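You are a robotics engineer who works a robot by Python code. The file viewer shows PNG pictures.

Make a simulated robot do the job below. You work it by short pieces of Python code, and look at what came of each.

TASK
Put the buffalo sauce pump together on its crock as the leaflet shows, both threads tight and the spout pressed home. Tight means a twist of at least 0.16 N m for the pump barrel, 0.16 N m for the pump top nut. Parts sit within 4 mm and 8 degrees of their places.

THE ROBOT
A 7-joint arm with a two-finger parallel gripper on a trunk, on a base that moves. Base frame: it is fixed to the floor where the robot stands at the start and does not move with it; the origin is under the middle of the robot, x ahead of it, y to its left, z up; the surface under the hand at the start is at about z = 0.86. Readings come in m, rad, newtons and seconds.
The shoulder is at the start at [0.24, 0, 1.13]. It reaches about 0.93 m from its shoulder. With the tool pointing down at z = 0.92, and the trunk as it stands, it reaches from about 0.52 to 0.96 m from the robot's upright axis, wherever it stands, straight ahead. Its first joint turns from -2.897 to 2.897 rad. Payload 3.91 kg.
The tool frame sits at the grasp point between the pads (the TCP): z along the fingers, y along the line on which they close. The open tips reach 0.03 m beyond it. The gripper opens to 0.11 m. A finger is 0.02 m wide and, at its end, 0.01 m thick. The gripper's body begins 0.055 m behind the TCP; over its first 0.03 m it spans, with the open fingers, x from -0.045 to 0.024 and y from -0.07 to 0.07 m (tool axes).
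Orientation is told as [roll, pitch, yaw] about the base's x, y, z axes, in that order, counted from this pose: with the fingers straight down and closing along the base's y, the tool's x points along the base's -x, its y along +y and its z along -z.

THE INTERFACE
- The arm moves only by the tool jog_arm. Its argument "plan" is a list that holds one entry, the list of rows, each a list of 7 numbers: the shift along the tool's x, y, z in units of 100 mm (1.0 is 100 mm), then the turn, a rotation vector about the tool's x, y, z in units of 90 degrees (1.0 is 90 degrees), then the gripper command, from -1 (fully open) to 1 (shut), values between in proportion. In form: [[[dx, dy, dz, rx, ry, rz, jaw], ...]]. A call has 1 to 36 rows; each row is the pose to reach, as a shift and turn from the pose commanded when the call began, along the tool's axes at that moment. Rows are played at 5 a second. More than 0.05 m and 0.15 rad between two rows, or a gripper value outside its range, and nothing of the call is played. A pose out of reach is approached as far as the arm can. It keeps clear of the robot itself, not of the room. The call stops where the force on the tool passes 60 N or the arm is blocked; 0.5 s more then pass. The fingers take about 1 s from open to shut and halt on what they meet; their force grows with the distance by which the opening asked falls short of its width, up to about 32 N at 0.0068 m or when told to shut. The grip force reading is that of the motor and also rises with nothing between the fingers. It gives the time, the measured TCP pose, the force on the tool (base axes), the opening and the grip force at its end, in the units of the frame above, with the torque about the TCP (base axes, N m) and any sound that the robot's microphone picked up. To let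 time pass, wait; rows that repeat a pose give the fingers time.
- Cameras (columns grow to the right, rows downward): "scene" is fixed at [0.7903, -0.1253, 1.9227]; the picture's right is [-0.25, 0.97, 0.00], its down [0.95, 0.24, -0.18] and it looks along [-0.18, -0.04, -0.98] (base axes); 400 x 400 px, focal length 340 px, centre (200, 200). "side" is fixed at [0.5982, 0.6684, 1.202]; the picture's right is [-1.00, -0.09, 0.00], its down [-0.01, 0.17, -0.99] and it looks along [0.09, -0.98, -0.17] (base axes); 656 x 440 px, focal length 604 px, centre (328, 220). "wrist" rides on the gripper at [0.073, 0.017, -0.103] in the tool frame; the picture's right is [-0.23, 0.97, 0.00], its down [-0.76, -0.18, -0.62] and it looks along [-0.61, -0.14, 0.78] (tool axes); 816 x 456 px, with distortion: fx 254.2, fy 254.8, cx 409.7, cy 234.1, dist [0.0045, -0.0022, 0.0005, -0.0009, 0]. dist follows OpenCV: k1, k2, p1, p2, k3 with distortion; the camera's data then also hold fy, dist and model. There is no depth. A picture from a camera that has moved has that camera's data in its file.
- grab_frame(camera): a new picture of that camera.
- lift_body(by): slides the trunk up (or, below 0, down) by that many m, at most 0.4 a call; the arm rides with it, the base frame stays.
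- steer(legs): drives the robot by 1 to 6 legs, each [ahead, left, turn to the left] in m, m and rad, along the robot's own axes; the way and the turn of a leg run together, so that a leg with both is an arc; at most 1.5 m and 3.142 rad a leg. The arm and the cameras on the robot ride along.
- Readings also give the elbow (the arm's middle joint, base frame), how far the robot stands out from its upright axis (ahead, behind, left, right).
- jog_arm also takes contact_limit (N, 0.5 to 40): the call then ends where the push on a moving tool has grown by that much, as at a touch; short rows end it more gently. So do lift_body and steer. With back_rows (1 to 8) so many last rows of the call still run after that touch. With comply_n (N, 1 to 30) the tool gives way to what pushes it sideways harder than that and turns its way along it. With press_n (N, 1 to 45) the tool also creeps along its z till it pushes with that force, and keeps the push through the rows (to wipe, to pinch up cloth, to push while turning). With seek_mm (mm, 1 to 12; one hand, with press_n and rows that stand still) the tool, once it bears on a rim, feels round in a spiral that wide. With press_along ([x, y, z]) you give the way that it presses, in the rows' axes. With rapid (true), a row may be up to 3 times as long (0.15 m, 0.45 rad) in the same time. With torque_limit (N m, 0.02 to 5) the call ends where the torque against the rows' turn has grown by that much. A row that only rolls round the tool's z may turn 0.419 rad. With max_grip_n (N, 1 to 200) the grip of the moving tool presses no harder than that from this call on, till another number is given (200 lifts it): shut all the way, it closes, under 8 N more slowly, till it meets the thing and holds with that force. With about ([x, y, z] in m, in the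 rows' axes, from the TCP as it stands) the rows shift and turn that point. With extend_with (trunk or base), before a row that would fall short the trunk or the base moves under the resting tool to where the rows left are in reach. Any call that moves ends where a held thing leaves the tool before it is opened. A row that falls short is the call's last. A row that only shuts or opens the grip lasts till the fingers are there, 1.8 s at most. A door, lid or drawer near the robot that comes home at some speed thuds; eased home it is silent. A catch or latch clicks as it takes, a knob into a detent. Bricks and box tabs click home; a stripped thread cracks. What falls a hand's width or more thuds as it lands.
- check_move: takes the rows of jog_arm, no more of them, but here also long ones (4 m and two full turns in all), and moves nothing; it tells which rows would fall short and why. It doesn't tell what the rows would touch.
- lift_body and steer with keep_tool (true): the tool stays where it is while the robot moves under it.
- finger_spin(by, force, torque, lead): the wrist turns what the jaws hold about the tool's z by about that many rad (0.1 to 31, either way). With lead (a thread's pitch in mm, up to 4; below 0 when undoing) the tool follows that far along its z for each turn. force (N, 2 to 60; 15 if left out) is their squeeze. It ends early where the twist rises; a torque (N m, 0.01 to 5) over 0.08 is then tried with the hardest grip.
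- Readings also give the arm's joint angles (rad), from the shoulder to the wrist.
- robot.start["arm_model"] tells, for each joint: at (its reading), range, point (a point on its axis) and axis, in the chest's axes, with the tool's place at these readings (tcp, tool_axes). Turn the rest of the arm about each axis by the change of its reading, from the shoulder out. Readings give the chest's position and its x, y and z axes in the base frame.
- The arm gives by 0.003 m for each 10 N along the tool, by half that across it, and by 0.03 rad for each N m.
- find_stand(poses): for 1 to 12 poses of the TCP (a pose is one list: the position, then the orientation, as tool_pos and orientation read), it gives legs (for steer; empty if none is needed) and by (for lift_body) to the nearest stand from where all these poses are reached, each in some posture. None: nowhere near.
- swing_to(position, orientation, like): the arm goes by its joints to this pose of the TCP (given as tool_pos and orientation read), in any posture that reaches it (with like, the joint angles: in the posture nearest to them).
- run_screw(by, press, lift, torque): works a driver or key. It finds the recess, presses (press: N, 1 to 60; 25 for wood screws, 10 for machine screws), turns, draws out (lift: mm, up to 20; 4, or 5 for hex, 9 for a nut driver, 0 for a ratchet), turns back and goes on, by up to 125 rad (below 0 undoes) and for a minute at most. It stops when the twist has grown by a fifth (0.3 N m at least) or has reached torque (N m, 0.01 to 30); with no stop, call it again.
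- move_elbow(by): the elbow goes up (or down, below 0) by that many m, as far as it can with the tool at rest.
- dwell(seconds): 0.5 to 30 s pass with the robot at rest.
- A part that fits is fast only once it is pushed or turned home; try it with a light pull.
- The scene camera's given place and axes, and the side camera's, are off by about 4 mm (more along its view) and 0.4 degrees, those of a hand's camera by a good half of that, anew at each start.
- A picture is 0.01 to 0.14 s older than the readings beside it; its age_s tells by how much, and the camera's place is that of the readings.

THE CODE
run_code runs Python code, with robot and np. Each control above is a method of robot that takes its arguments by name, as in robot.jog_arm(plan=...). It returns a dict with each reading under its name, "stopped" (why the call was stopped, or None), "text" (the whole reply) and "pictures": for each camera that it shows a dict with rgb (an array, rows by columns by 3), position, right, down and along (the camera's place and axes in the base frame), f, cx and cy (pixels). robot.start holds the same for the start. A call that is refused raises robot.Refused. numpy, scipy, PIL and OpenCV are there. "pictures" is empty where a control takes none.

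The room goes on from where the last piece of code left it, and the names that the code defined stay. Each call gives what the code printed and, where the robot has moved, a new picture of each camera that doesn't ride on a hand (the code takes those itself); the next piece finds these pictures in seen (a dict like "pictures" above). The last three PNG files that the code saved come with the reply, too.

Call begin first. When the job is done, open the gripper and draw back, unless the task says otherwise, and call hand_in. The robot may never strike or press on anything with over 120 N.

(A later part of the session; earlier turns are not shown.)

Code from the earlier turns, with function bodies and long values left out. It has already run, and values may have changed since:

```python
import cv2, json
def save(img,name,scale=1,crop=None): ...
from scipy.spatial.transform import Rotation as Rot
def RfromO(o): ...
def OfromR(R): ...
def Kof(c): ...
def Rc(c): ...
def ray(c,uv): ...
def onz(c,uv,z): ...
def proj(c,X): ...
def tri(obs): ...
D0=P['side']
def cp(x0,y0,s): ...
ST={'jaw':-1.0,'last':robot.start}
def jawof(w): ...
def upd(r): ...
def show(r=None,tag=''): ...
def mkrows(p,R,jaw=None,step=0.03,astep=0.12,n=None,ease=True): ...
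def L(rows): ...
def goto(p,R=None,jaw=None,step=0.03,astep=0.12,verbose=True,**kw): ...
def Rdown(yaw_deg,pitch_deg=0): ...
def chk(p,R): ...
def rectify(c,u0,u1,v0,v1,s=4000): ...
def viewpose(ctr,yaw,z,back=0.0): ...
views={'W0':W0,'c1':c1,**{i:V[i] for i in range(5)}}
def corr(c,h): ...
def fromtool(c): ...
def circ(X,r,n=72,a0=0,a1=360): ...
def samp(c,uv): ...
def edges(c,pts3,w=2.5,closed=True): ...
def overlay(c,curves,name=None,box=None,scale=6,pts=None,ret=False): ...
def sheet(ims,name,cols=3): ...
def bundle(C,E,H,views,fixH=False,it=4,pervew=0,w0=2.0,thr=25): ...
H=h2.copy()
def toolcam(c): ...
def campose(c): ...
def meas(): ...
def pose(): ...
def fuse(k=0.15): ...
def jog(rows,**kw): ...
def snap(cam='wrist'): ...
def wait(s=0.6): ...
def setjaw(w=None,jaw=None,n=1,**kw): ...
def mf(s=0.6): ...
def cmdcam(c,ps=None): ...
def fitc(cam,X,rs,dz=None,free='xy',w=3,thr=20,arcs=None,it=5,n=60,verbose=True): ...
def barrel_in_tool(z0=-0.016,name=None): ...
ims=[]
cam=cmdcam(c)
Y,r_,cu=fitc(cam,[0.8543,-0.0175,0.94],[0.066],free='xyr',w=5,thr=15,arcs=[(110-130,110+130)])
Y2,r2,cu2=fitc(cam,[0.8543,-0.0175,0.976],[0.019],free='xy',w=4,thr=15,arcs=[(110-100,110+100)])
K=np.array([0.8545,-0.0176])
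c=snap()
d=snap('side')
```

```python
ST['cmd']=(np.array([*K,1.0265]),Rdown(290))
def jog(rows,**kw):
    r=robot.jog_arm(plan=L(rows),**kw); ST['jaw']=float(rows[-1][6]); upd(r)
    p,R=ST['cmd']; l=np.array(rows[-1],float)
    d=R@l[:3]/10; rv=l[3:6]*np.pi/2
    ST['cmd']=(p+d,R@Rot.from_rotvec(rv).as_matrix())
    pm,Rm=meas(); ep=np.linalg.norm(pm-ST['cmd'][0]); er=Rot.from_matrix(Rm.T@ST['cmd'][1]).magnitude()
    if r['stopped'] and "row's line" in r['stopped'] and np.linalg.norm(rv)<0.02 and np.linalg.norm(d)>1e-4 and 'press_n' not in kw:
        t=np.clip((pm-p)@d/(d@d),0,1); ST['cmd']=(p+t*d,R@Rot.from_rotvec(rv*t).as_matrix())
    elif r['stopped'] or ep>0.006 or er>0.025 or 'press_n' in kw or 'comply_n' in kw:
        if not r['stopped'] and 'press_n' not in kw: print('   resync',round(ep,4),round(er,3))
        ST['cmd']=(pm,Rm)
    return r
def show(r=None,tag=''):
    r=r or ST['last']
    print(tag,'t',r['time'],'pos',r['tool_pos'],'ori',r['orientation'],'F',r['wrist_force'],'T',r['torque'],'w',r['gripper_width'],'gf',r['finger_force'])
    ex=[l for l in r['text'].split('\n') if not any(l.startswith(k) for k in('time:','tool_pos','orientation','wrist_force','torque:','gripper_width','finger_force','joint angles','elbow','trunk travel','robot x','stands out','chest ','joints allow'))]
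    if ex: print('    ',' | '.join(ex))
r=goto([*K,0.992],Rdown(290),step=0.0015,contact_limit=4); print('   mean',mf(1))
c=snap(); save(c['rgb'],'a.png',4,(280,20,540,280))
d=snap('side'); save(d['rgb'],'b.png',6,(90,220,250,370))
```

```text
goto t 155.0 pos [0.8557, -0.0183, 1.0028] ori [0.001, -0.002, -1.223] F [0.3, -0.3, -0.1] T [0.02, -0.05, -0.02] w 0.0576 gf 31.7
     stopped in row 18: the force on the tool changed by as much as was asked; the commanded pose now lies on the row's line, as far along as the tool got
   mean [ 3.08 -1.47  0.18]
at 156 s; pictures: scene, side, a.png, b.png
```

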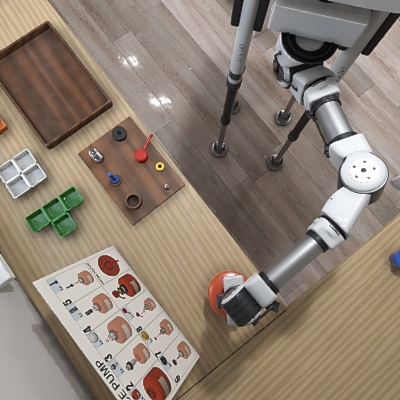

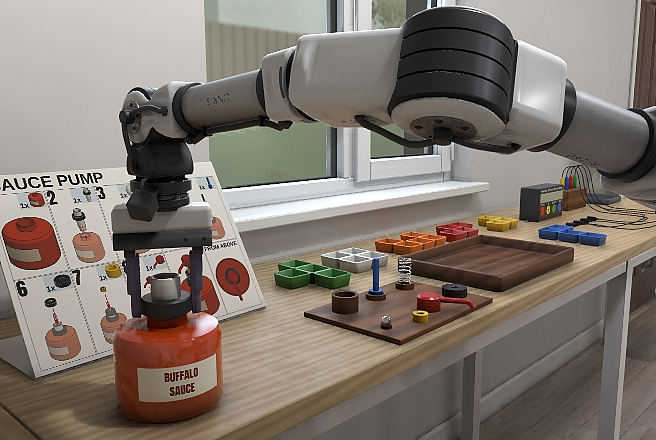

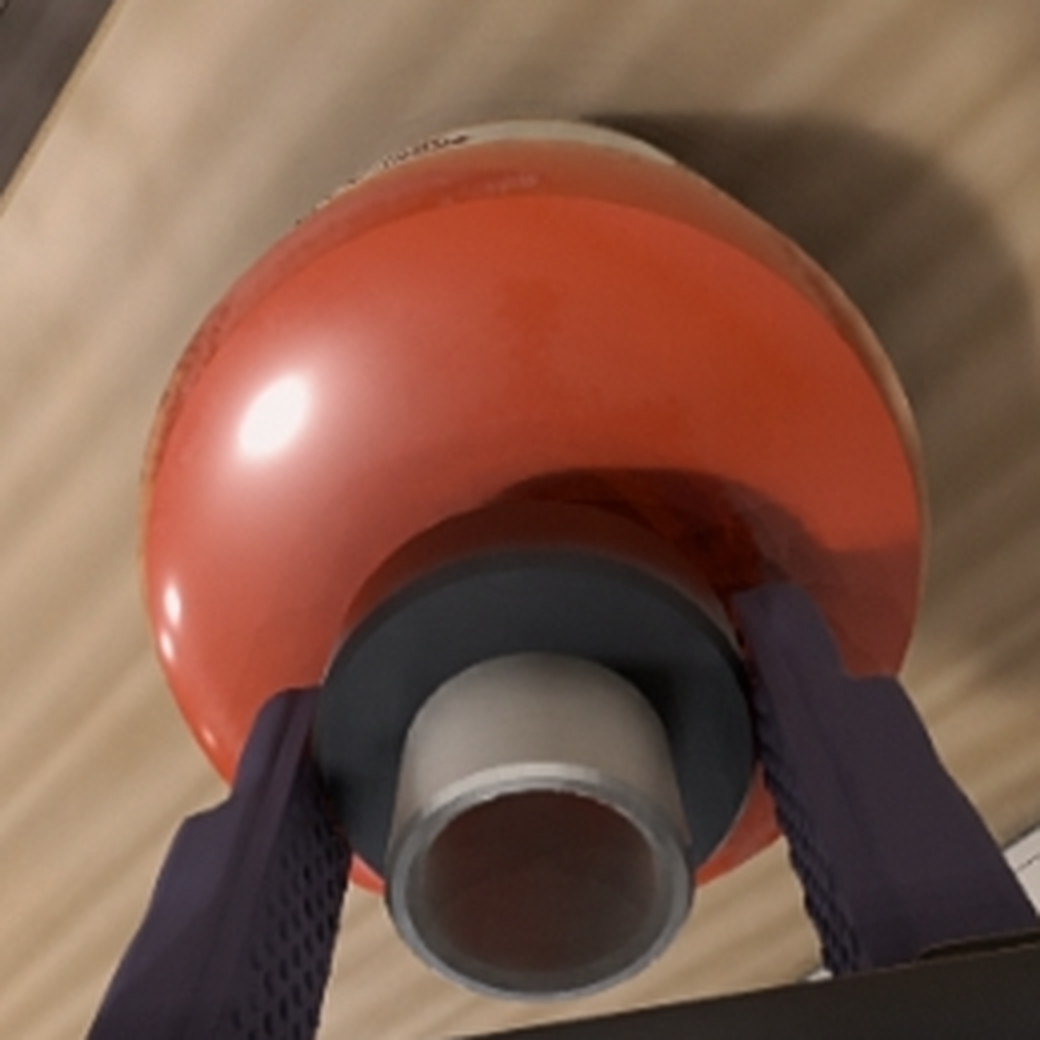

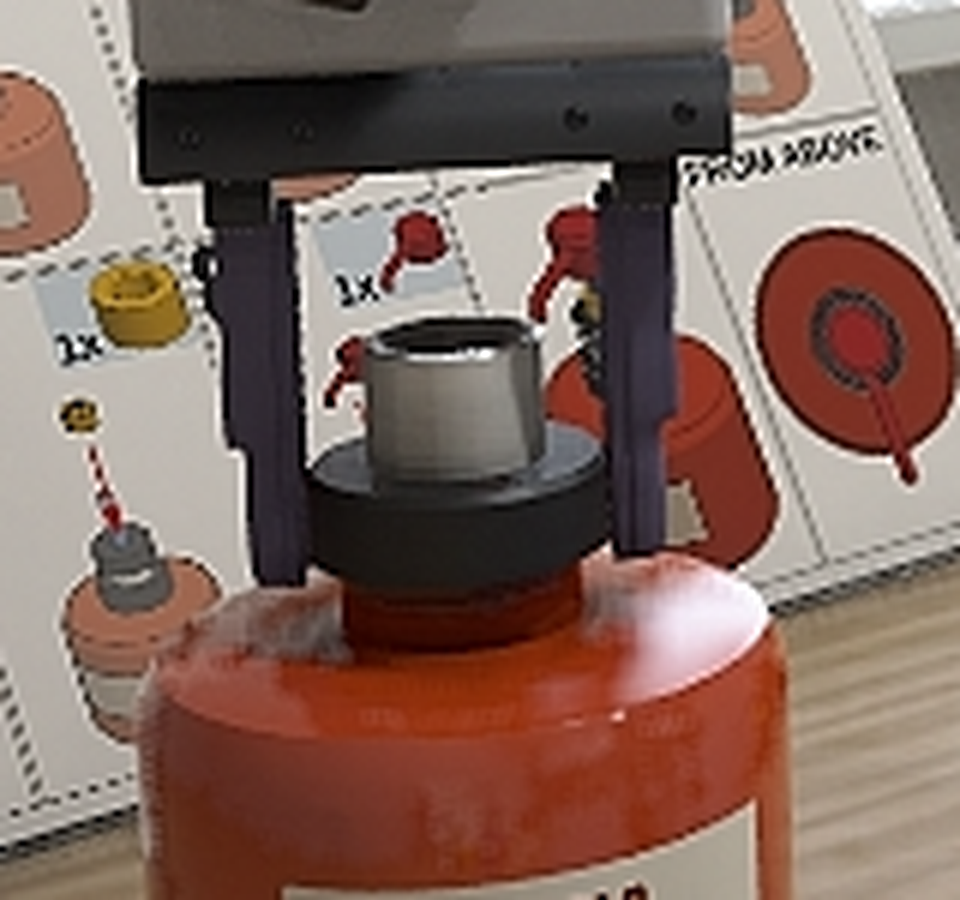

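```python
def rel(d,jaw=None,**kw):
    p,R=pose(); return jog([[*(R.T@np.array(d,float)*10),0,0,0,ST['jaw'] if jaw is None else jaw]],**kw)
def relax(fz=None,n=4,tol=0.7,verbose=True):
    for i in range(n):
        f=mf(0.8)
        if verbose: print('   relax',pose()[0],f,ST['last']['torque'])
        d=np.array([f[0]*0.00013,f[1]*0.00013,0 if fz is None else np.clip((f[2]-fz)*0.00028,-0.0012,0.002)])
        if np.hypot(f[0],f[1])<tol and (fz is None or abs(f[2]-fz)<1.0): return f
        rel(d)
    return f
relax(); relax(fz=4,n=8)
print(ST['last']['text'])
D1=snap('side'); save(D1['rgb'],'b.png',6,(90,270,250,430))
```

```text
relax [ 0.8545 -0.0176  1.0028] [ 3.85 -2.03  0.2 ] [0.04, 0.0, -0.02]
   relax [ 0.855  -0.0179  1.0028] [ 1.03 -2.36  0.14] [0.02, -0.03, 0.0]
   relax [ 0.8551 -0.0182  1.0028] [ 1.19 -2.14  0.02] [0.0, -0.03, -0.01]
   relax [ 0.8553 -0.0184  1.0028] [-0.75 -0.54 -2.52] [-0.01, -0.07, -0.01]
   relax [ 0.8552 -0.0185  1.0028] [-1.07  0.04 -2.75] [0.0, -0.04, -0.01]
   relax [ 0.8551 -0.0185  1.0016] [-0.84  0.05 -0.38] [-0.03, -0.07, -0.05]
   relax [ 0.8549 -0.0185  1.0004] [0.29 0.23 2.31] [-0.01, -0.02, -0.02]
   relax [ 0.855  -0.0185  0.9999] [0.55 0.29 4.3 ] [-0.01, -0.02, -0.05]
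time: 164.8
tool_pos: [0.8557, -0.0183, 1.0028]
orientation: [0.001, -0.002, -1.223]
wrist_force: [-0.4, -0.2, 4.5]
mean force: [0.55, 0.29, 4.3]
torque: [-0.01, -0.02, -0.05]
gripper_width: 0.0576
finger_force: 32.3
joint angles: [-0.595, 1.892, 1.803, 1.279, 1.196, 1.452, -2.541]
elbow: [0.5424, 0.164, 1.2377]
trunk travel left (down, up): [-0.646, 0.037]
robot x, y, heading: [0.0027, -0.0008, -0.0]
stands out: [0.916, 0.34, 0.34, 0.34]
chest position: [0.1399, 0.0006, 1.131]
chest axes: [[1.0, 0.0, 0.0004], [0.0, 1.0, 0.0], [-0.0004, 0.0, 1.0]]
at 165 s; pictures: scene, side, b.png
```

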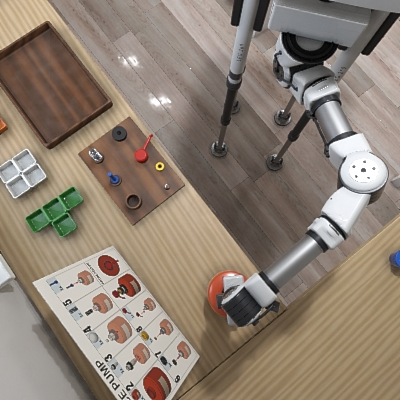

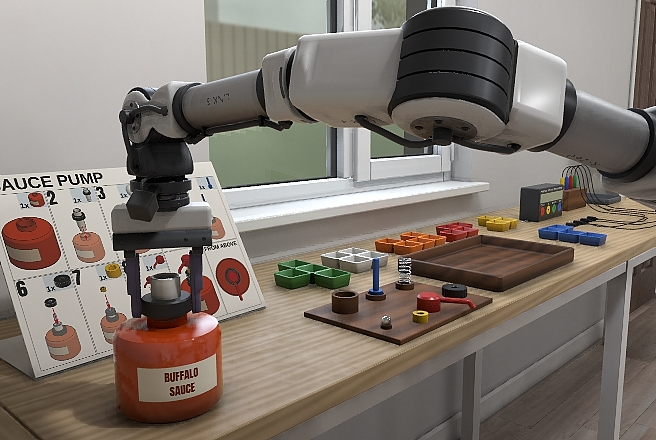

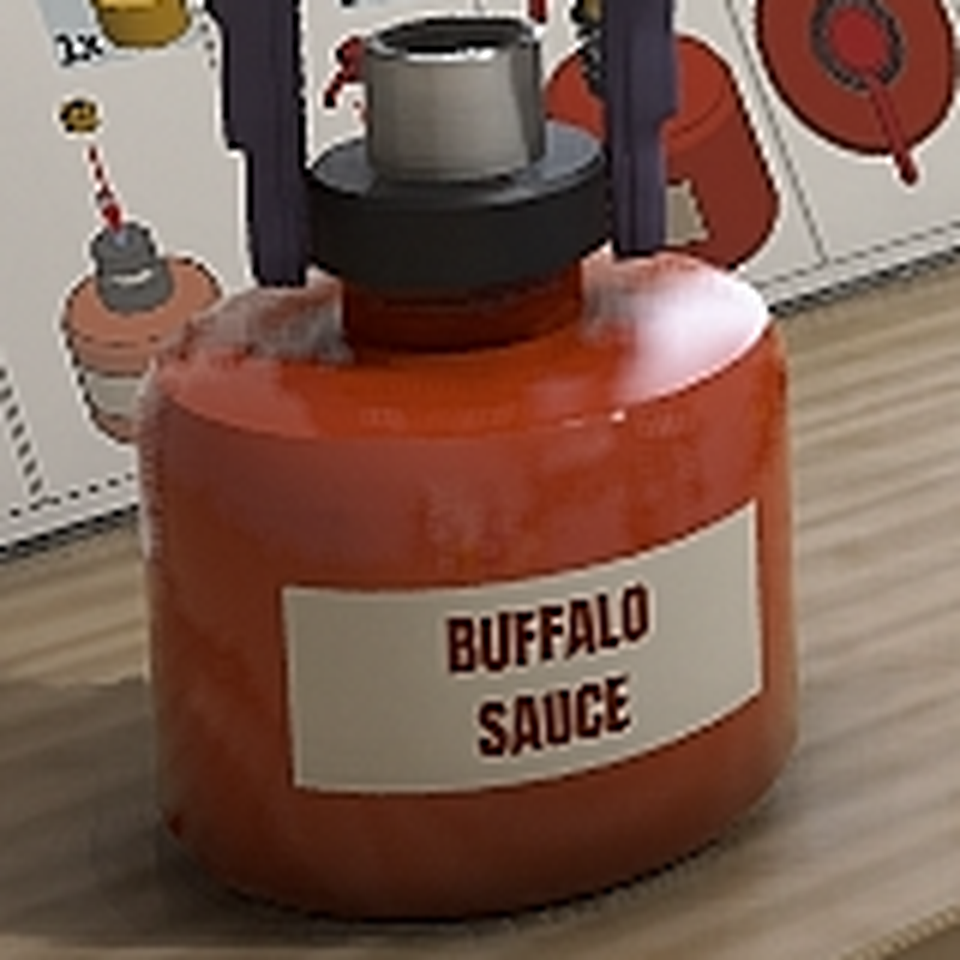

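```python
def gray(c,b): return cv2.cvtColor(c['rgb'][b[1]:b[3],b[0]:b[2]],cv2.COLOR_RGB2GRAY).astype(np.float32)
LB=(158,366,202,400)
def labelshift(d=None):
    d=d or snap('side'); t=gray(D0,LB); m=25; g=gray(d,(LB[0]-m,LB[1]-10,LB[2]+m,LB[3]+10))
    s=cv2.matchTemplate(g,t,cv2.TM_CCOEFF_NORMED); _,mx,_,(x,y)=cv2.minMaxLoc(s)
    fx=fy=0
    if 0<x<s.shape[1]-1: fx=0.5*(s[y,x-1]-s[y,x+1])/(s[y,x-1]-2*s[y,x]+s[y,x+1])
    if 0<y<s.shape[0]-1: fy=0.5*(s[y-1,x]-s[y+1,x])/(s[y-1,x]-2*s[y,x]+s[y+1,x])
    return np.round([x+fx-m,y+fy-10,mx],2)
print(labelshift())
TURN={'a':0.0}
def yawnow(): return ST['last']['orientation'][2]
def turn(a,n,dz=0.0,**kw):
    y0=yawnow()
    rows=[[0,0,dz*10*(i+1)/n,0,0,a*(i+1)/n/(np.pi/2),ST['jaw']] for i in range(n)]
    r=jog(rows,**kw); TURN['a']+=(y0-yawnow()+np.pi)%(2*np.pi)-np.pi
    return r
def snd(r): return [l for l in r['text'].split('\n') if 'sound' in l.lower() or 'heard' in l.lower()]
for i in range(4):
    r=turn(0.3,4,torque_limit=0.12); T1=r['torque']; f=mf()
    print(round(TURN['a'],3),r['tool_pos'],f,T1,ST['last']['torque'],labelshift(),r['stopped'],snd(r))
    if r['stopped']: break
```

```text
[0.07 0.05 0.98]
0.293 [0.8553, -0.0184, 1.0026] [-0.08 -0.51  4.44] [0.03, 0.05, 0.02] [0.02, 0.05, 0.04] [0.07 0.05 0.98] None []
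0.592 [0.8526, -0.0186, 1.0026] [-2.91 -1.04  4.07] [-0.03, 0.04, 0.02] [-0.02, 0.03, 0.03] [0.06 0.05 0.98] None []
0.891 [0.8522, -0.0185, 1.0024] [-3.4   0.07  4.14] [-0.23, -0.13, 0.05] [-0.19, -0.05, 0.03] [0.06 0.05 0.98] None []
1.192 [0.8534, -0.0164, 1.0035] [-3.   -1.06  4.2 ] [0.01, -0.01, 0.02] [0.0, 0.02, 0.04] [0.05 0.05 0.98] None []
at 172 s; pictures: scene, side
```

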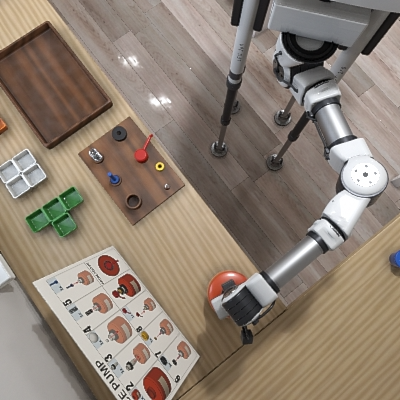

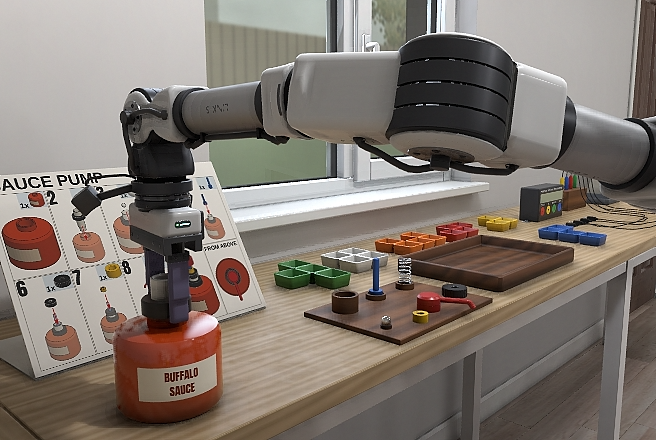

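```python
def screwsteps(n,a=0.3,fz=4,tl=0.12,rows=4):
    f=mf()
    for i in range(n):
        if ST['last']['joint angles'][6]+a>2.9: print('joint 7 near its end'); return 'limit'
        d=np.array([f[0]*0.00012,f[1]*0.00012,np.clip((f[2]-fz)*0.00028,-0.001,0.001)])
        if np.linalg.norm(d)>0.0002: rel(d)
        r=turn(a,rows,torque_limit=tl); T1=r['torque']; f=mf(); ls=labelshift()
        print(round(TURN['a'],3),round(pose()[0][2],4),r['tool_pos'],f,T1[2],ST['last']['torque'],ls,r['stopped'],snd(r))
        if r['stopped'] or abs(ls[0]-LS0[0])>1.0 or ST['last']['torque'][2]>0.11: return 'stop'
LS0=labelshift()
screwsteps(14)
```

```text
1.489 0.9999 [0.8532, -0.0161, 1.0033] [-4.18  1.15  4.27] 0.03 [-0.07, 0.01, 0.04] [0.04 0.05 0.99] None []
1.793 1.0 [0.8541, -0.0169, 1.0028] [-0.64  2.59  2.26] -0.01 [0.02, -0.01, 0.02] [0.04 0.05 0.99] None []
2.088 0.9995 [0.8541, -0.0165, 1.0026] [-0.59  2.47  4.36] 0.03 [-0.09, 0.05, 0.05] [0.03 0.05 0.99] None []
2.387 0.9996 [0.8534, -0.0159, 1.0006] [-0.34  3.26  2.51] 0.01 [0.0, 0.01, 0.02] [0.03 0.04 0.99] None []
2.686 0.9992 [0.8536, -0.0156, 1.0004] [1.13 1.19 4.48] 0.01 [-0.04, 0.07, 0.04] [0.03 0.04 0.99] None []
2.986 0.9993 [0.8532, -0.0156, 1.0008] [-0.07  3.55  2.11] 0.02 [-0.03, 0.04, 0.03] [0.03 0.04 0.99] None []
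3.279 0.9988 [0.8536, -0.0155, 1.0007] [4.18 0.88 5.26] 0.06 [0.08, 0.07, 0.01] [0.04 0.04 0.99] None []
3.582 0.9991 [0.8546, -0.0152, 1.0006] [3.18 2.48 3.25] 0.07 [-0.01, 0.06, 0.05] [0.05 0.04 0.99] None []
3.875 0.9989 [0.8549, -0.0153, 1.0004] [0.86 0.92 2.5 ] 0.05 [0.0, 0.02, 0.03] [0.04 0.04 0.99] None []
4.18 0.9985 [0.8552, -0.0149, 1.0004] [4.53 0.05 3.21] 0.04 [0.02, 0.06, 0.05] [0.05 0.04 0.99] None []
4.478 0.9983 [0.8555, -0.0153, 1.0002] [1.27 0.11 3.34] 0.02 [0.0, 0.01, 0.04] [0.05 0.04 0.98] None []
4.771 0.9981 [0.8552, -0.0169, 1.0] [ 2.25 -1.65  2.9 ] 0.04 [0.08, 0.02, 0.04] [0.06 0.04 0.98] None []
5.073 0.9978 [0.8553, -0.0173, 0.9998] [ 1.7  -1.72  2.53] 0.02 [0.05, 0.04, 0.03] [0.06 0.05 0.98] None []
5.377 0.9974 [0.8554, -0.0178, 0.9994] [-1.85 -2.38  4.23] 0.04 [0.03, 0.02, 0.04] [0.05 0.05 0.98] None []
at 201 s; pictures: scene, side
```

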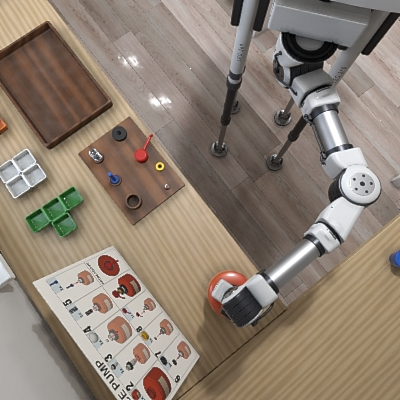

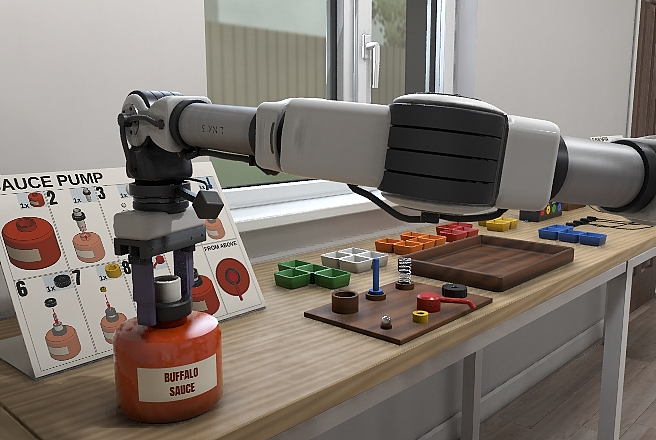

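```python
def rewind(wopen,yaw_to,dz=0.0,xy=None):
    relax(fz=0,n=3,tol=1.2,verbose=False)
    setjaw(wopen,n=2)
    y=np.degrees(OfromR(pose()[1])[2]); a=np.radians((yaw_to-y)%360)
    n=int(np.ceil(a/0.25))
    r=jog([[0,0,-dz*10*min(1,(i+1)/2),0,0,-a*(i+1)/n/(np.pi/2),ST['jaw']] for i in range(n)],contact_limit=6); show(r,'rewound')
    return r
rewind(0.074,290,dz=0.003); wait()
print(pose()[0],OfromR(pose()[1]),ST['last']['joint angles'])
b=barrel_in_tool(-0.013,'a.png'); print(b)
d=snap('side'); save(d['rgb'],'b.png',6,(90,270,250,430))
```

```text
jaw t 205.5 pos [0.8554, -0.0178, 0.9995] ori [0.001, -0.001, -0.339] F [-0.2, -0.5, 0.1] T [0.01, 0.0, -0.03] w 0.0739 gf 0.0
     mean force: [-0.04, 0.19, 0.09]
rewound t 210.5 pos [0.8556, -0.0172, 1.0019] ori [-0.002, 0.001, -1.218] F [0.0, 0.0, 0.1] T [0.0, 0.0, -0.01] w 0.0739 gf 0.1
[ 0.8557 -0.0172  1.0018] [ 0.      0.     -1.2217] [-0.593, 1.89, 1.805, 1.274, 1.194, 1.454, -2.541]
[-0.0004 -0.0009 -0.0128]
at 211 s; pictures: scene, side, a.png, b.png
```

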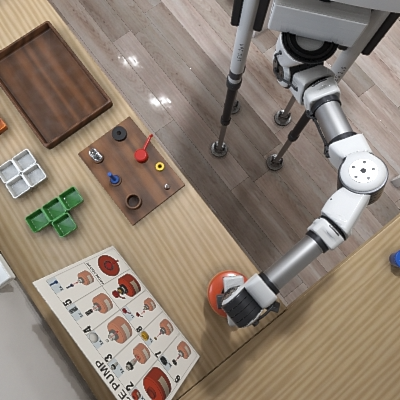

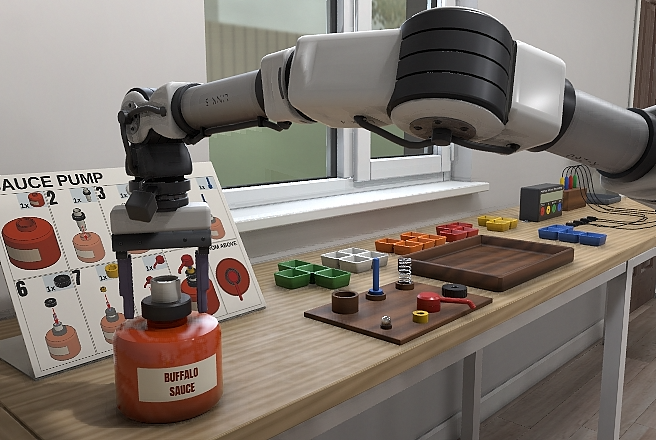

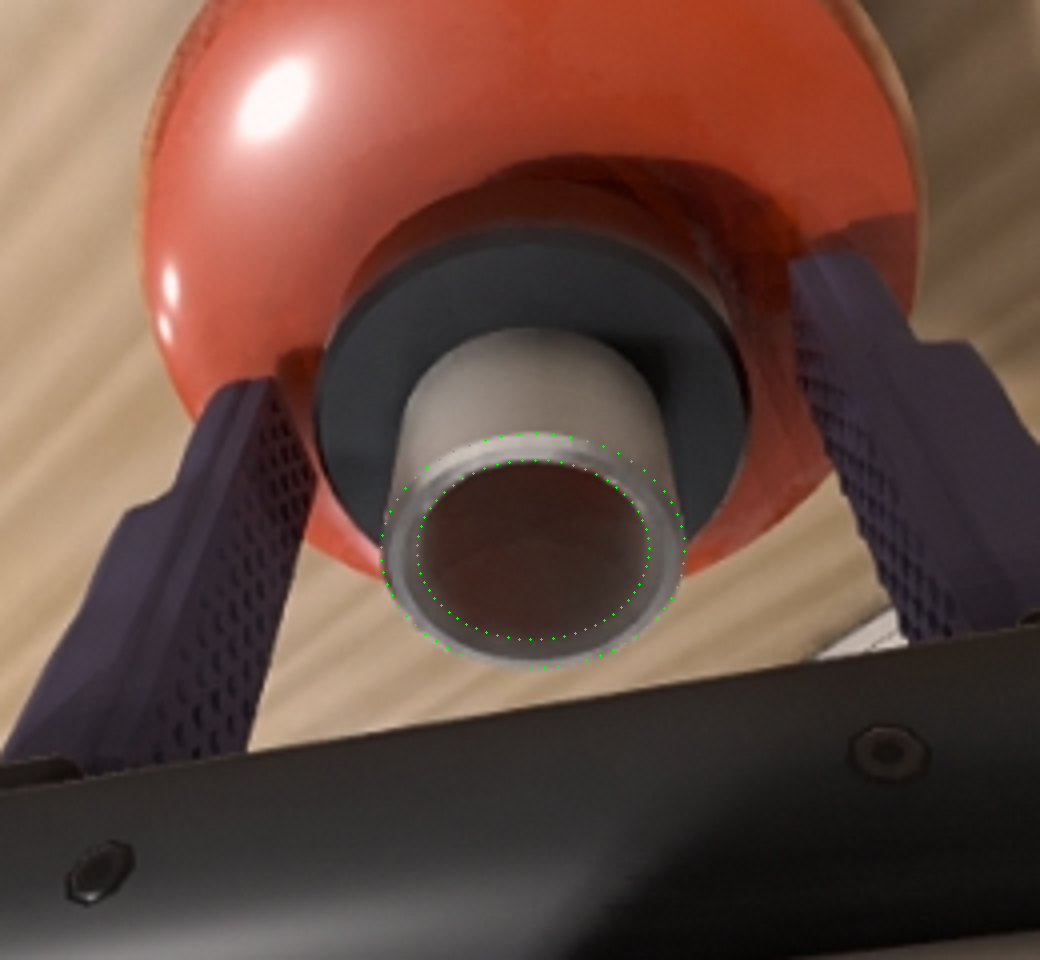

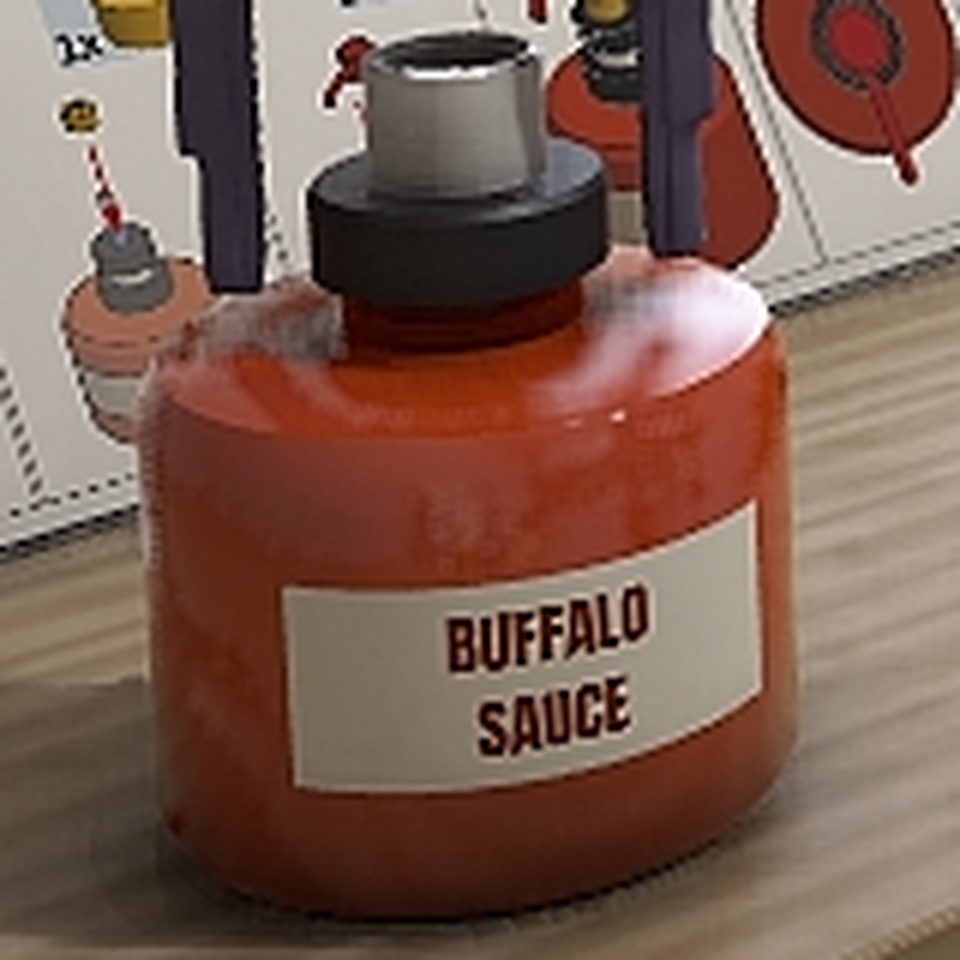

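```python
jog([[0,b[1]*10,0,0,0,0,ST['jaw']]])
setjaw(0.063); setjaw(jaw=1,n=3)
relax(fz=4)
screwsteps(18)
```

```text
jaw t 212.5 pos [0.854, -0.017, 1.0023] ori [-0.002, 0.003, -1.22] F [0.3, 0.5, 0.0] T [-0.02, -0.01, -0.02] w 0.063 gf 0.0
     mean force: [0.19, 0.25, 0.09]
jaw t 213.7 pos [0.8544, -0.0169, 1.0023] ori [-0.002, 0.003, -1.22] F [0.3, -0.3, 1.3] T [0.01, -0.01, -0.01] w 0.0585 gf 31.8
     mean force: [0.35, 0.21, 0.22]
   relax [ 0.8548 -0.0175  1.0018] [ 0.53 -0.05  0.05] [0.0, 0.0, -0.01]
   relax [ 0.8549 -0.0175  1.0007] [0.45 0.51 2.1 ] [-0.04, -0.01, 0.05]
   relax [ 0.855  -0.0175  1.0001] [ 0.56 -0.01  2.65] [-0.01, 0.02, 0.02]
   relax [ 0.855  -0.0175  0.9998] [0.67 0.12 4.3 ] [0.0, 0.03, -0.01]
5.674 0.9998 [0.8543, -0.017, 1.0021] [-2.73 -0.12  4.45] 0.02 [0.0, 0.03, 0.05] [0.04 0.05 0.99] None []
5.974 0.9999 [0.8541, -0.0169, 1.0019] [ 1.51 -2.95  2.47] 0.04 [0.03, 0.05, 0.04] [0.05 0.05 0.98] None []
6.273 0.9995 [0.8538, -0.0177, 1.0013] [-2.87 -0.39  4.21] 0.03 [0.02, 0.01, 0.03] [0.04 0.05 0.99] None []
6.572 0.9995 [0.8537, -0.0176, 1.0011] [ 0.76 -0.29  2.62] 0.04 [-0.02, 0.02, 0.03] [0.04 0.05 0.99] None []
6.871 0.9991 [0.8536, -0.0174, 1.001] [-0.43  1.26  2.9 ] 0.01 [-0.06, 0.03, 0.04] [0.04 0.05 0.99] None []
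7.172 0.9988 [0.8536, -0.0173, 1.0008] [-3.27  2.61  4.66] 0.06 [-0.01, 0.0, 0.03] [0.03 0.05 0.99] None []
7.472 0.999 [0.8524, -0.0168, 1.0006] [ 0.68 -0.07  2.45] 0.01 [0.04, 0.01, 0.01] [0.03 0.05 0.99] None []
7.769 0.9986 [0.8524, -0.0167, 1.0004] [1.11 0.96 4.79] 0.1 [-0.03, 0.03, 0.04] [0.03 0.05 0.99] None []
8.069 0.9988 [0.8525, -0.0165, 1.0002] [ 0.19 -0.02  2.66] 0.01 [0.0, 0.04, 0.0] [0.03 0.05 0.99] None []
8.361 0.9984 [0.8544, -0.0163, 1.0] [1.29 0.16 2.47] 0.07 [0.04, -0.04, 0.0] [0.03 0.05 0.99] None []
8.662 0.998 [0.8546, -0.0163, 0.9998] [0.86 0.43 3.41] 0.03 [-0.02, 0.03, -0.01] [0.03 0.05 0.99] None []
8.961 0.9978 [0.8547, -0.0163, 0.9996] [3.16 2.86 5.14] -0.03 [0.02, 0.05, 0.03] [0.04 0.05 0.99] None []
9.26 0.9981 [0.8541, -0.0155, 1.0001] [1.03 0.75 4.38] 0.02 [0.02, 0.02, 0.01] [0.04 0.05 0.99] None []
9.559 0.9981 [0.8542, -0.0156, 0.9999] [4.79 0.   2.89] 0.01 [-0.03, 0.05, 0.05] [0.05 0.05 0.98] None []
9.853 0.9978 [0.8543, -0.0157, 0.9997] [-1.57 -0.42  5.01] 0.07 [0.01, 0.04, 0.04] [0.04 0.05 0.99] None []
10.158 0.9981 [0.854, -0.0171, 0.9989] [1.22 0.45 2.61] 0.0 [0.04, 0.02, 0.05] [0.04 0.05 0.99] None []
10.452 0.9977 [0.8541, -0.0173, 0.9988] [-3.29 -0.43  2.41] 0.02 [0.01, 0.0, 0.06] [0.03 0.05 0.99] None []
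10.749 0.9973 [0.854, -0.0175, 0.9986] [ 0.84 -1.14  0.59] 0.02 [-0.02, 0.0, -0.01] [0.04 0.05 0.99] None []
at 255 s; pictures: scene, side
```

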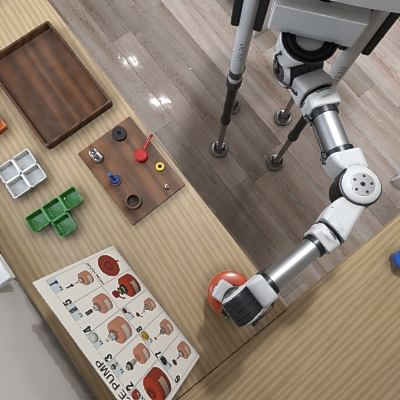

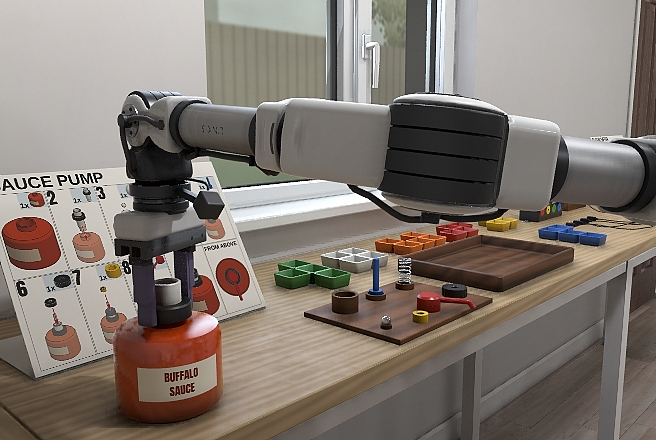

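```python
rewind(0.074,290,dz=0.001); wait()
b=barrel_in_tool(-0.012,'a.png'); print(b)
jog([[0,b[1]*10,0,0,0,0,ST['jaw']]])
setjaw(0.063); setjaw(jaw=1,n=3)
relax(fz=4)
print(screwsteps(24,a=0.22,tl=0.10))
d=snap('side'); save(d['rgb'],'b.png',6,(90,270,250,430))
```

```text
jaw t 256.6 pos [0.854, -0.016, 0.9986] ori [-0.004, -0.001, -0.343] F [0.5, -1.1, 0.1] T [-0.02, -0.02, -0.01] w 0.0743 gf 0.1
     mean force: [0.25, -0.53, -0.02]
rewound t 261.5 pos [0.8558, -0.018, 0.9991] ori [-0.003, 0.004, -1.216] F [0.6, -0.4, 0.2] T [0.03, 0.02, 0.02] w 0.0743 gf 0.1
[-0.001  -0.001  -0.0128]
jaw t 263.3 pos [0.8544, -0.0173, 0.9998] ori [-0.001, 0.004, -1.221] F [-0.5, 0.2, 0.9] T [0.01, 0.01, -0.03] w 0.063 gf 0.1
     mean force: [-0.19, -0.2, 0.11]
jaw t 264.3 pos [0.8547, -0.0172, 0.9998] ori [-0.001, 0.004, -1.221] F [1.0, 0.7, 0.7] T [-0.01, -0.02, -0.04] w 0.0581 gf 31.9
     mean force: [0.07, 0.29, 0.01]
   relax [ 0.8542 -0.0173  0.9983] [ 0.05 -0.01  0.  ] [0.01, -0.02, -0.01]
   relax [ 0.8543 -0.0173  0.9972] [0.44 0.3  2.26] [0.02, 0.03, -0.03]
   relax [ 0.8543 -0.0173  0.9967] [ 0.67 -0.05  4.39] [-0.01, 0.02, -0.02]
10.966 0.9967 [0.8547, -0.0172, 0.9996] [1.09 0.   3.41] 0.01 [0.03, 0.0, 0.02] [0.04 0.05 0.99] None []
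11.18 0.9965 [0.8547, -0.0172, 0.9995] [0.93 0.14 3.78] 0.02 [0.0, 0.03, 0.06] [0.04 0.05 0.99] None []
11.398 0.9965 [0.8547, -0.0172, 0.9994] [ 0.61 -0.16  2.4 ] 0.08 [0.01, 0.04, 0.03] [0.04 0.05 0.99] None []
11.618 0.9961 [0.8547, -0.0173, 0.9992] [ 0.87 -0.27  2.59] 0.06 [0.01, -0.01, 0.04] [0.04 0.05 0.99] None []
11.835 0.9957 [0.855, -0.0175, 0.9978] [0.53 0.14 6.23] 0.05 [0.02, 0.05, 0.04] [0.04 0.05 0.98] None []
12.06 0.9963 [0.855, -0.0175, 0.9976] [ 0.8  -0.38  4.89] 0.0 [0.0, 0.01, 0.02] [0.04 0.05 0.98] None []
12.279 0.9965 [0.855, -0.0175, 0.9975] [ 0.66 -0.11  2.44] 0.03 [0.03, -0.02, -0.02] [0.04 0.05 0.98] None []
12.495 0.9961 [0.855, -0.0175, 0.9974] [ 1.12 -0.34  3.01] 0.05 [-0.01, 0.06, 0.05] [0.04 0.05 0.98] None []
12.715 0.9958 [0.8549, -0.017, 0.9976] [0.66 0.37 2.89] 0.06 [0.0, 0.0, 0.03] [0.04 0.05 0.98] None []
12.932 0.9955 [0.8549, -0.017, 0.9975] [-2.75 -0.32  4.14] 0.0 [0.0, 0.03, 0.03] [0.04 0.05 0.99] None []
13.149 0.9956 [0.8549, -0.0171, 0.9973] [1.58 0.18 2.94] 0.0 [-0.01, -0.02, 0.04] [0.04 0.05 0.99] None []
13.379 0.9953 [0.8549, -0.0171, 0.9972] [-2.03 -0.71  2.85] 0.01 [0.11, 0.03, 0.04] [0.03 0.05 0.99] None []
13.592 0.9949 [0.8542, -0.0172, 0.9984] [ 0.32 -0.34  4.63] 0.02 [-0.02, 0.07, 0.03] [0.03 0.05 0.99] None []
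13.809 0.9949 [0.8542, -0.0172, 0.9983] [0.54 0.02 4.04] 0.02 [0.03, 0.02, 0.05] [0.03 0.05 0.99] None []
14.038 0.9949 [0.8542, -0.0173, 0.9982] [0.69 0.19 4.68] 0.06 [0.03, 0.01, 0.01] [0.03 0.05 0.99] None []
14.256 0.9951 [0.8541, -0.0173, 0.998] [ 0.51 -0.41  3.02] 0.06 [-0.03, -0.01, 0.07] [0.03 0.05 0.99] None []
14.474 0.9948 [0.8541, -0.0173, 0.9979] [ 0.37 -0.06  3.29] 0.03 [0.0, 0.0, 0.04] [0.03 0.06 0.99] None []
14.69 0.9947 [0.8549, -0.0179, 0.9966] [-0.26  2.43  4.52] 0.03 [0.0, 0.05, 0.04] [0.03 0.05 0.99] None []
14.913 0.9948 [0.8549, -0.0178, 0.9965] [-2.81 -0.58  2.23] 0.04 [0.04, -0.01, 0.05] [0.02 0.05 0.99] None []
15.13 0.9943 [0.8549, -0.0178, 0.9964] [ 0.81 -0.47  4.76] 0.04 [0.01, 0.04, 0.04] [0.03 0.06 0.99] None []
15.352 0.9945 [0.8549, -0.0178, 0.9962] [1.16 0.04 5.34] 0.07 [0.01, -0.01, 0.04] [0.03 0.06 0.99] None []
15.571 0.9949 [0.8549, -0.0177, 0.9961] [ 0.69 -0.36  2.67] 0.02 [0.0, -0.01, 0.02] [0.03 0.05 0.99] None []
15.788 0.9945 [0.8551, -0.0179, 0.9943] [0.74 0.06 2.64] 0.03 [0.0, 0.01, 0.03] [0.03 0.05 0.99] None []
16.007 0.9941 [0.8551, -0.0178, 0.9942] [-0.36  1.77  2.83] 0.02 [0.0, 0.02, 0.04] [0.02 0.05 0.99] None []
None
at 317 s; pictures: scene, side, a.png, b.png
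```

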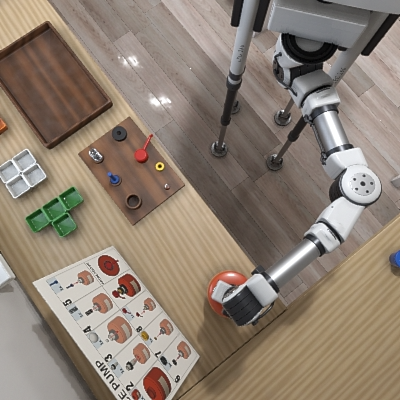

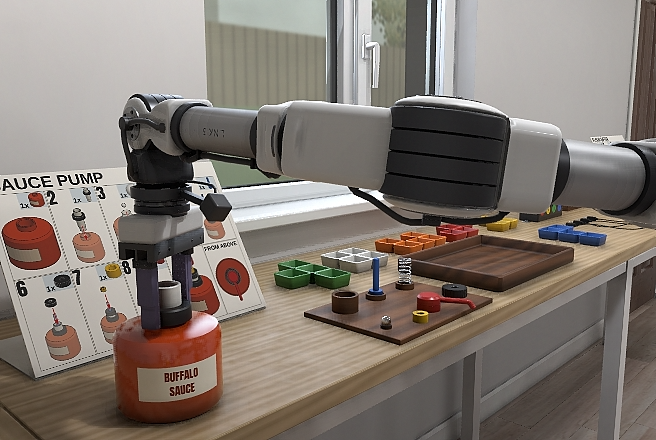

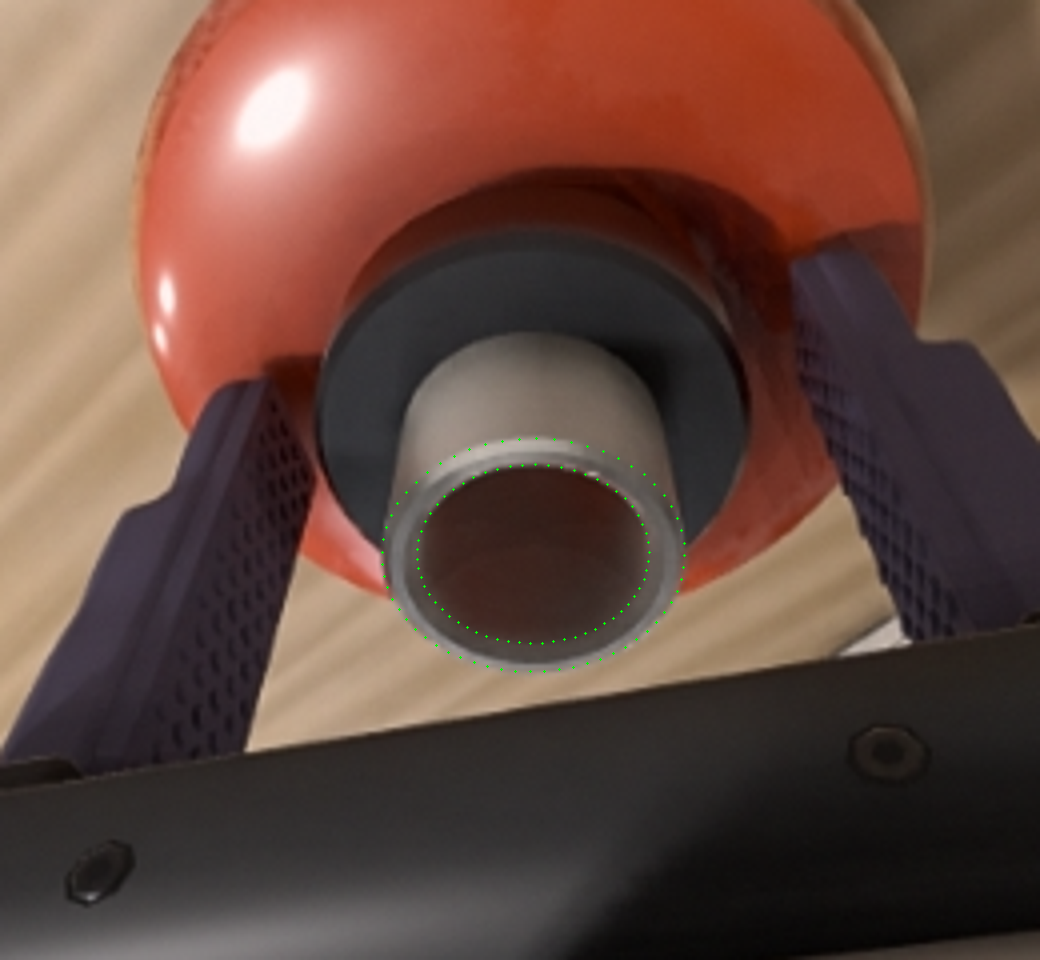

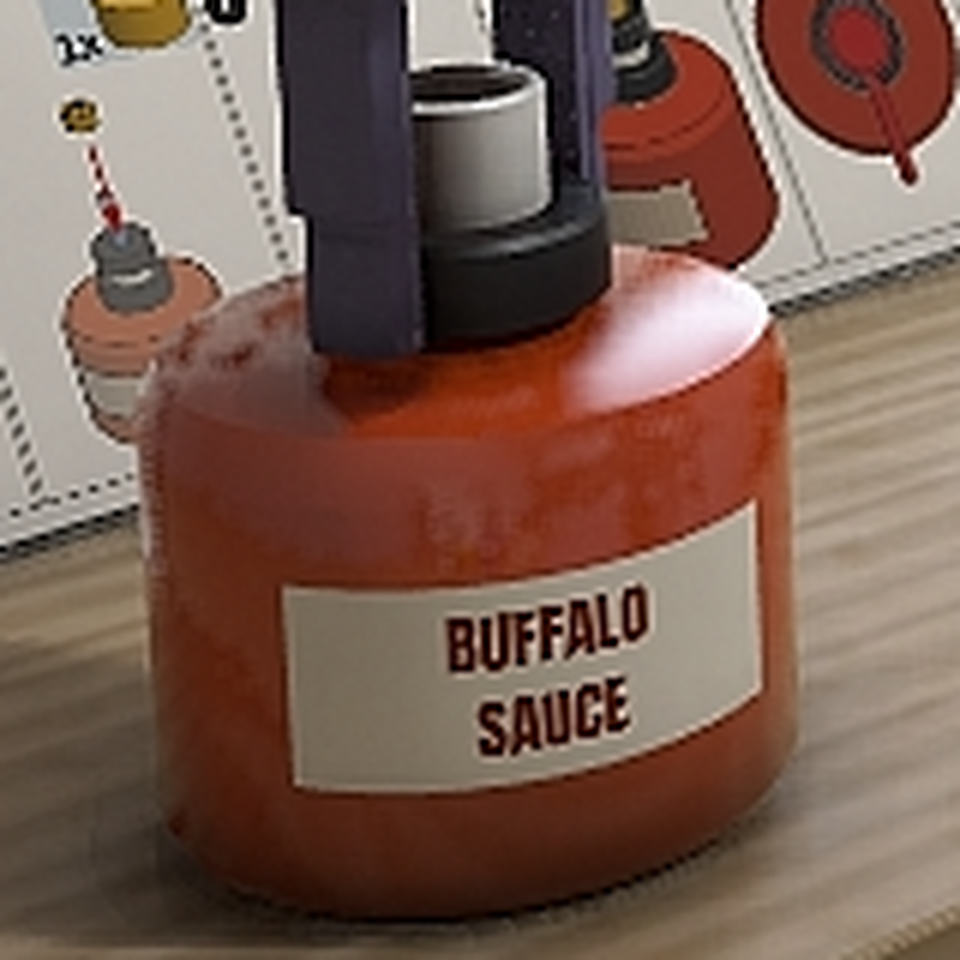

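```python
rewind(0.074,290,dz=0.002); wait()
b=barrel_in_tool(-0.011,'a.png'); print(b)
jog([[0,b[1]*10,0,0,0,0,ST['jaw']]])
setjaw(0.063); setjaw(jaw=1,n=3)
relax(fz=4)
print(screwsteps(26,a=0.2,tl=0.10))
d=snap('side'); save(d['rgb'],'b.png',6,(90,270,250,430))
```

```text
jaw t 320.7 pos [0.8551, -0.0179, 0.9942] ori [-0.002, -0.002, -0.22] F [-0.2, 0.0, -0.5] T [-0.01, -0.04, 0.01] w 0.0742 gf 0.0
     mean force: [0.05, 0.33, -0.12]
rewound t 325.7 pos [0.855, -0.0177, 0.9991] ori [-0.002, 0.008, -1.218] F [0.0, -0.4, 0.2] T [0.01, 0.0, -0.05] w 0.0742 gf 0.1
[-0.0007 -0.0002 -0.0105]
jaw t 327.3 pos [0.8548, -0.0173, 0.9991] ori [-0.003, 0.004, -1.222] F [0.4, 0.1, -0.5] T [-0.04, 0.01, 0.04] w 0.0631 gf 0.0
     mean force: [-0.34, 0.19, 0.18]
jaw t 328.7 pos [0.8548, -0.0172, 0.9991] ori [-0.003, 0.004, -1.222] F [-0.5, 0.7, 0.3] T [0.0, -0.02, 0.02] w 0.0573 gf 31.3
     mean force: [0.09, 0.15, -0.21]
   relax [ 0.8543 -0.017   0.9975] [-0.04  0.33  0.02] [-0.01, 0.02, 0.0]
   relax [ 0.8543 -0.017   0.9964] [0.51 0.18 2.3 ] [-0.04, 0.0, 0.01]
   relax [ 0.8544 -0.017   0.9959] [0.69 0.54 3.72] [-0.01, 0.03, -0.04]
   relax [ 0.8545 -0.0169  0.9959] [0.8  0.13 4.62] [-0.01, 0.03, -0.02]
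16.204 0.996 [0.8547, -0.0173, 0.999] [0.55 0.08 3.4 ] 0.04 [0.01, 0.02, 0.02] [0.02 0.05 0.99] None []
16.404 0.996 [0.8547, -0.0173, 0.9989] [-2.91  0.1   2.49] 0.03 [-0.01, -0.04, 0.06] [0.01 0.05 0.99] None []
16.606 0.9956 [0.8547, -0.0173, 0.9987] [ 0.52 -0.69  3.92] 0.05 [0.01, 0.07, 0.05] [0.02 0.05 0.99] None []
16.798 0.9956 [0.8546, -0.0173, 0.9986] [ 0.91 -1.35  2.27] 0.02 [0.04, 0.02, 0.03] [0.02 0.06 0.99] None []
16.998 0.9951 [0.8541, -0.0169, 0.9978] [ 0.59 -0.57  4.48] 0.04 [0.0, 0.07, 0.05] [0.02 0.06 0.99] None []
17.2 0.9951 [0.8541, -0.0168, 0.9976] [ 0.55 -0.58  4.47] 0.03 [0.01, 0.0, 0.04] [0.02 0.06 0.98] None []
17.394 0.9951 [0.8541, -0.0168, 0.9975] [ 0.58 -0.49  4.26] 0.04 [0.0, 0.03, 0.04] [0.02 0.06 0.98] None []
17.6 0.9951 [0.854, -0.0168, 0.9974] [ 0.65 -0.42  4.35] 0.05 [-0.02, 0.03, 0.02] [0.02 0.06 0.98] None []
17.795 0.9951 [0.854, -0.0168, 0.9973] [ 0.53 -0.76  2.64] 0.01 [0.0, 0.0, 0.03] [0.01 0.06 0.98] None []
17.997 0.9947 [0.8538, -0.0165, 0.9969] [ 0.   -0.27  4.22] 0.02 [0.01, -0.02, 0.02] [0.01 0.06 0.98] None []
18.195 0.9947 [0.8538, -0.0164, 0.9968] [-3.03 -0.63  4.14] 0.02 [0.0, 0.03, 0.04] [0.01 0.06 0.98] None []
18.392 0.9948 [0.8538, -0.0164, 0.9967] [0.86 0.2  3.01] 0.13 [0.0, -0.01, 0.14] [0.01 0.06 0.98] None []
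stop
at 356 s; pictures: scene, side, a.png, b.png
```

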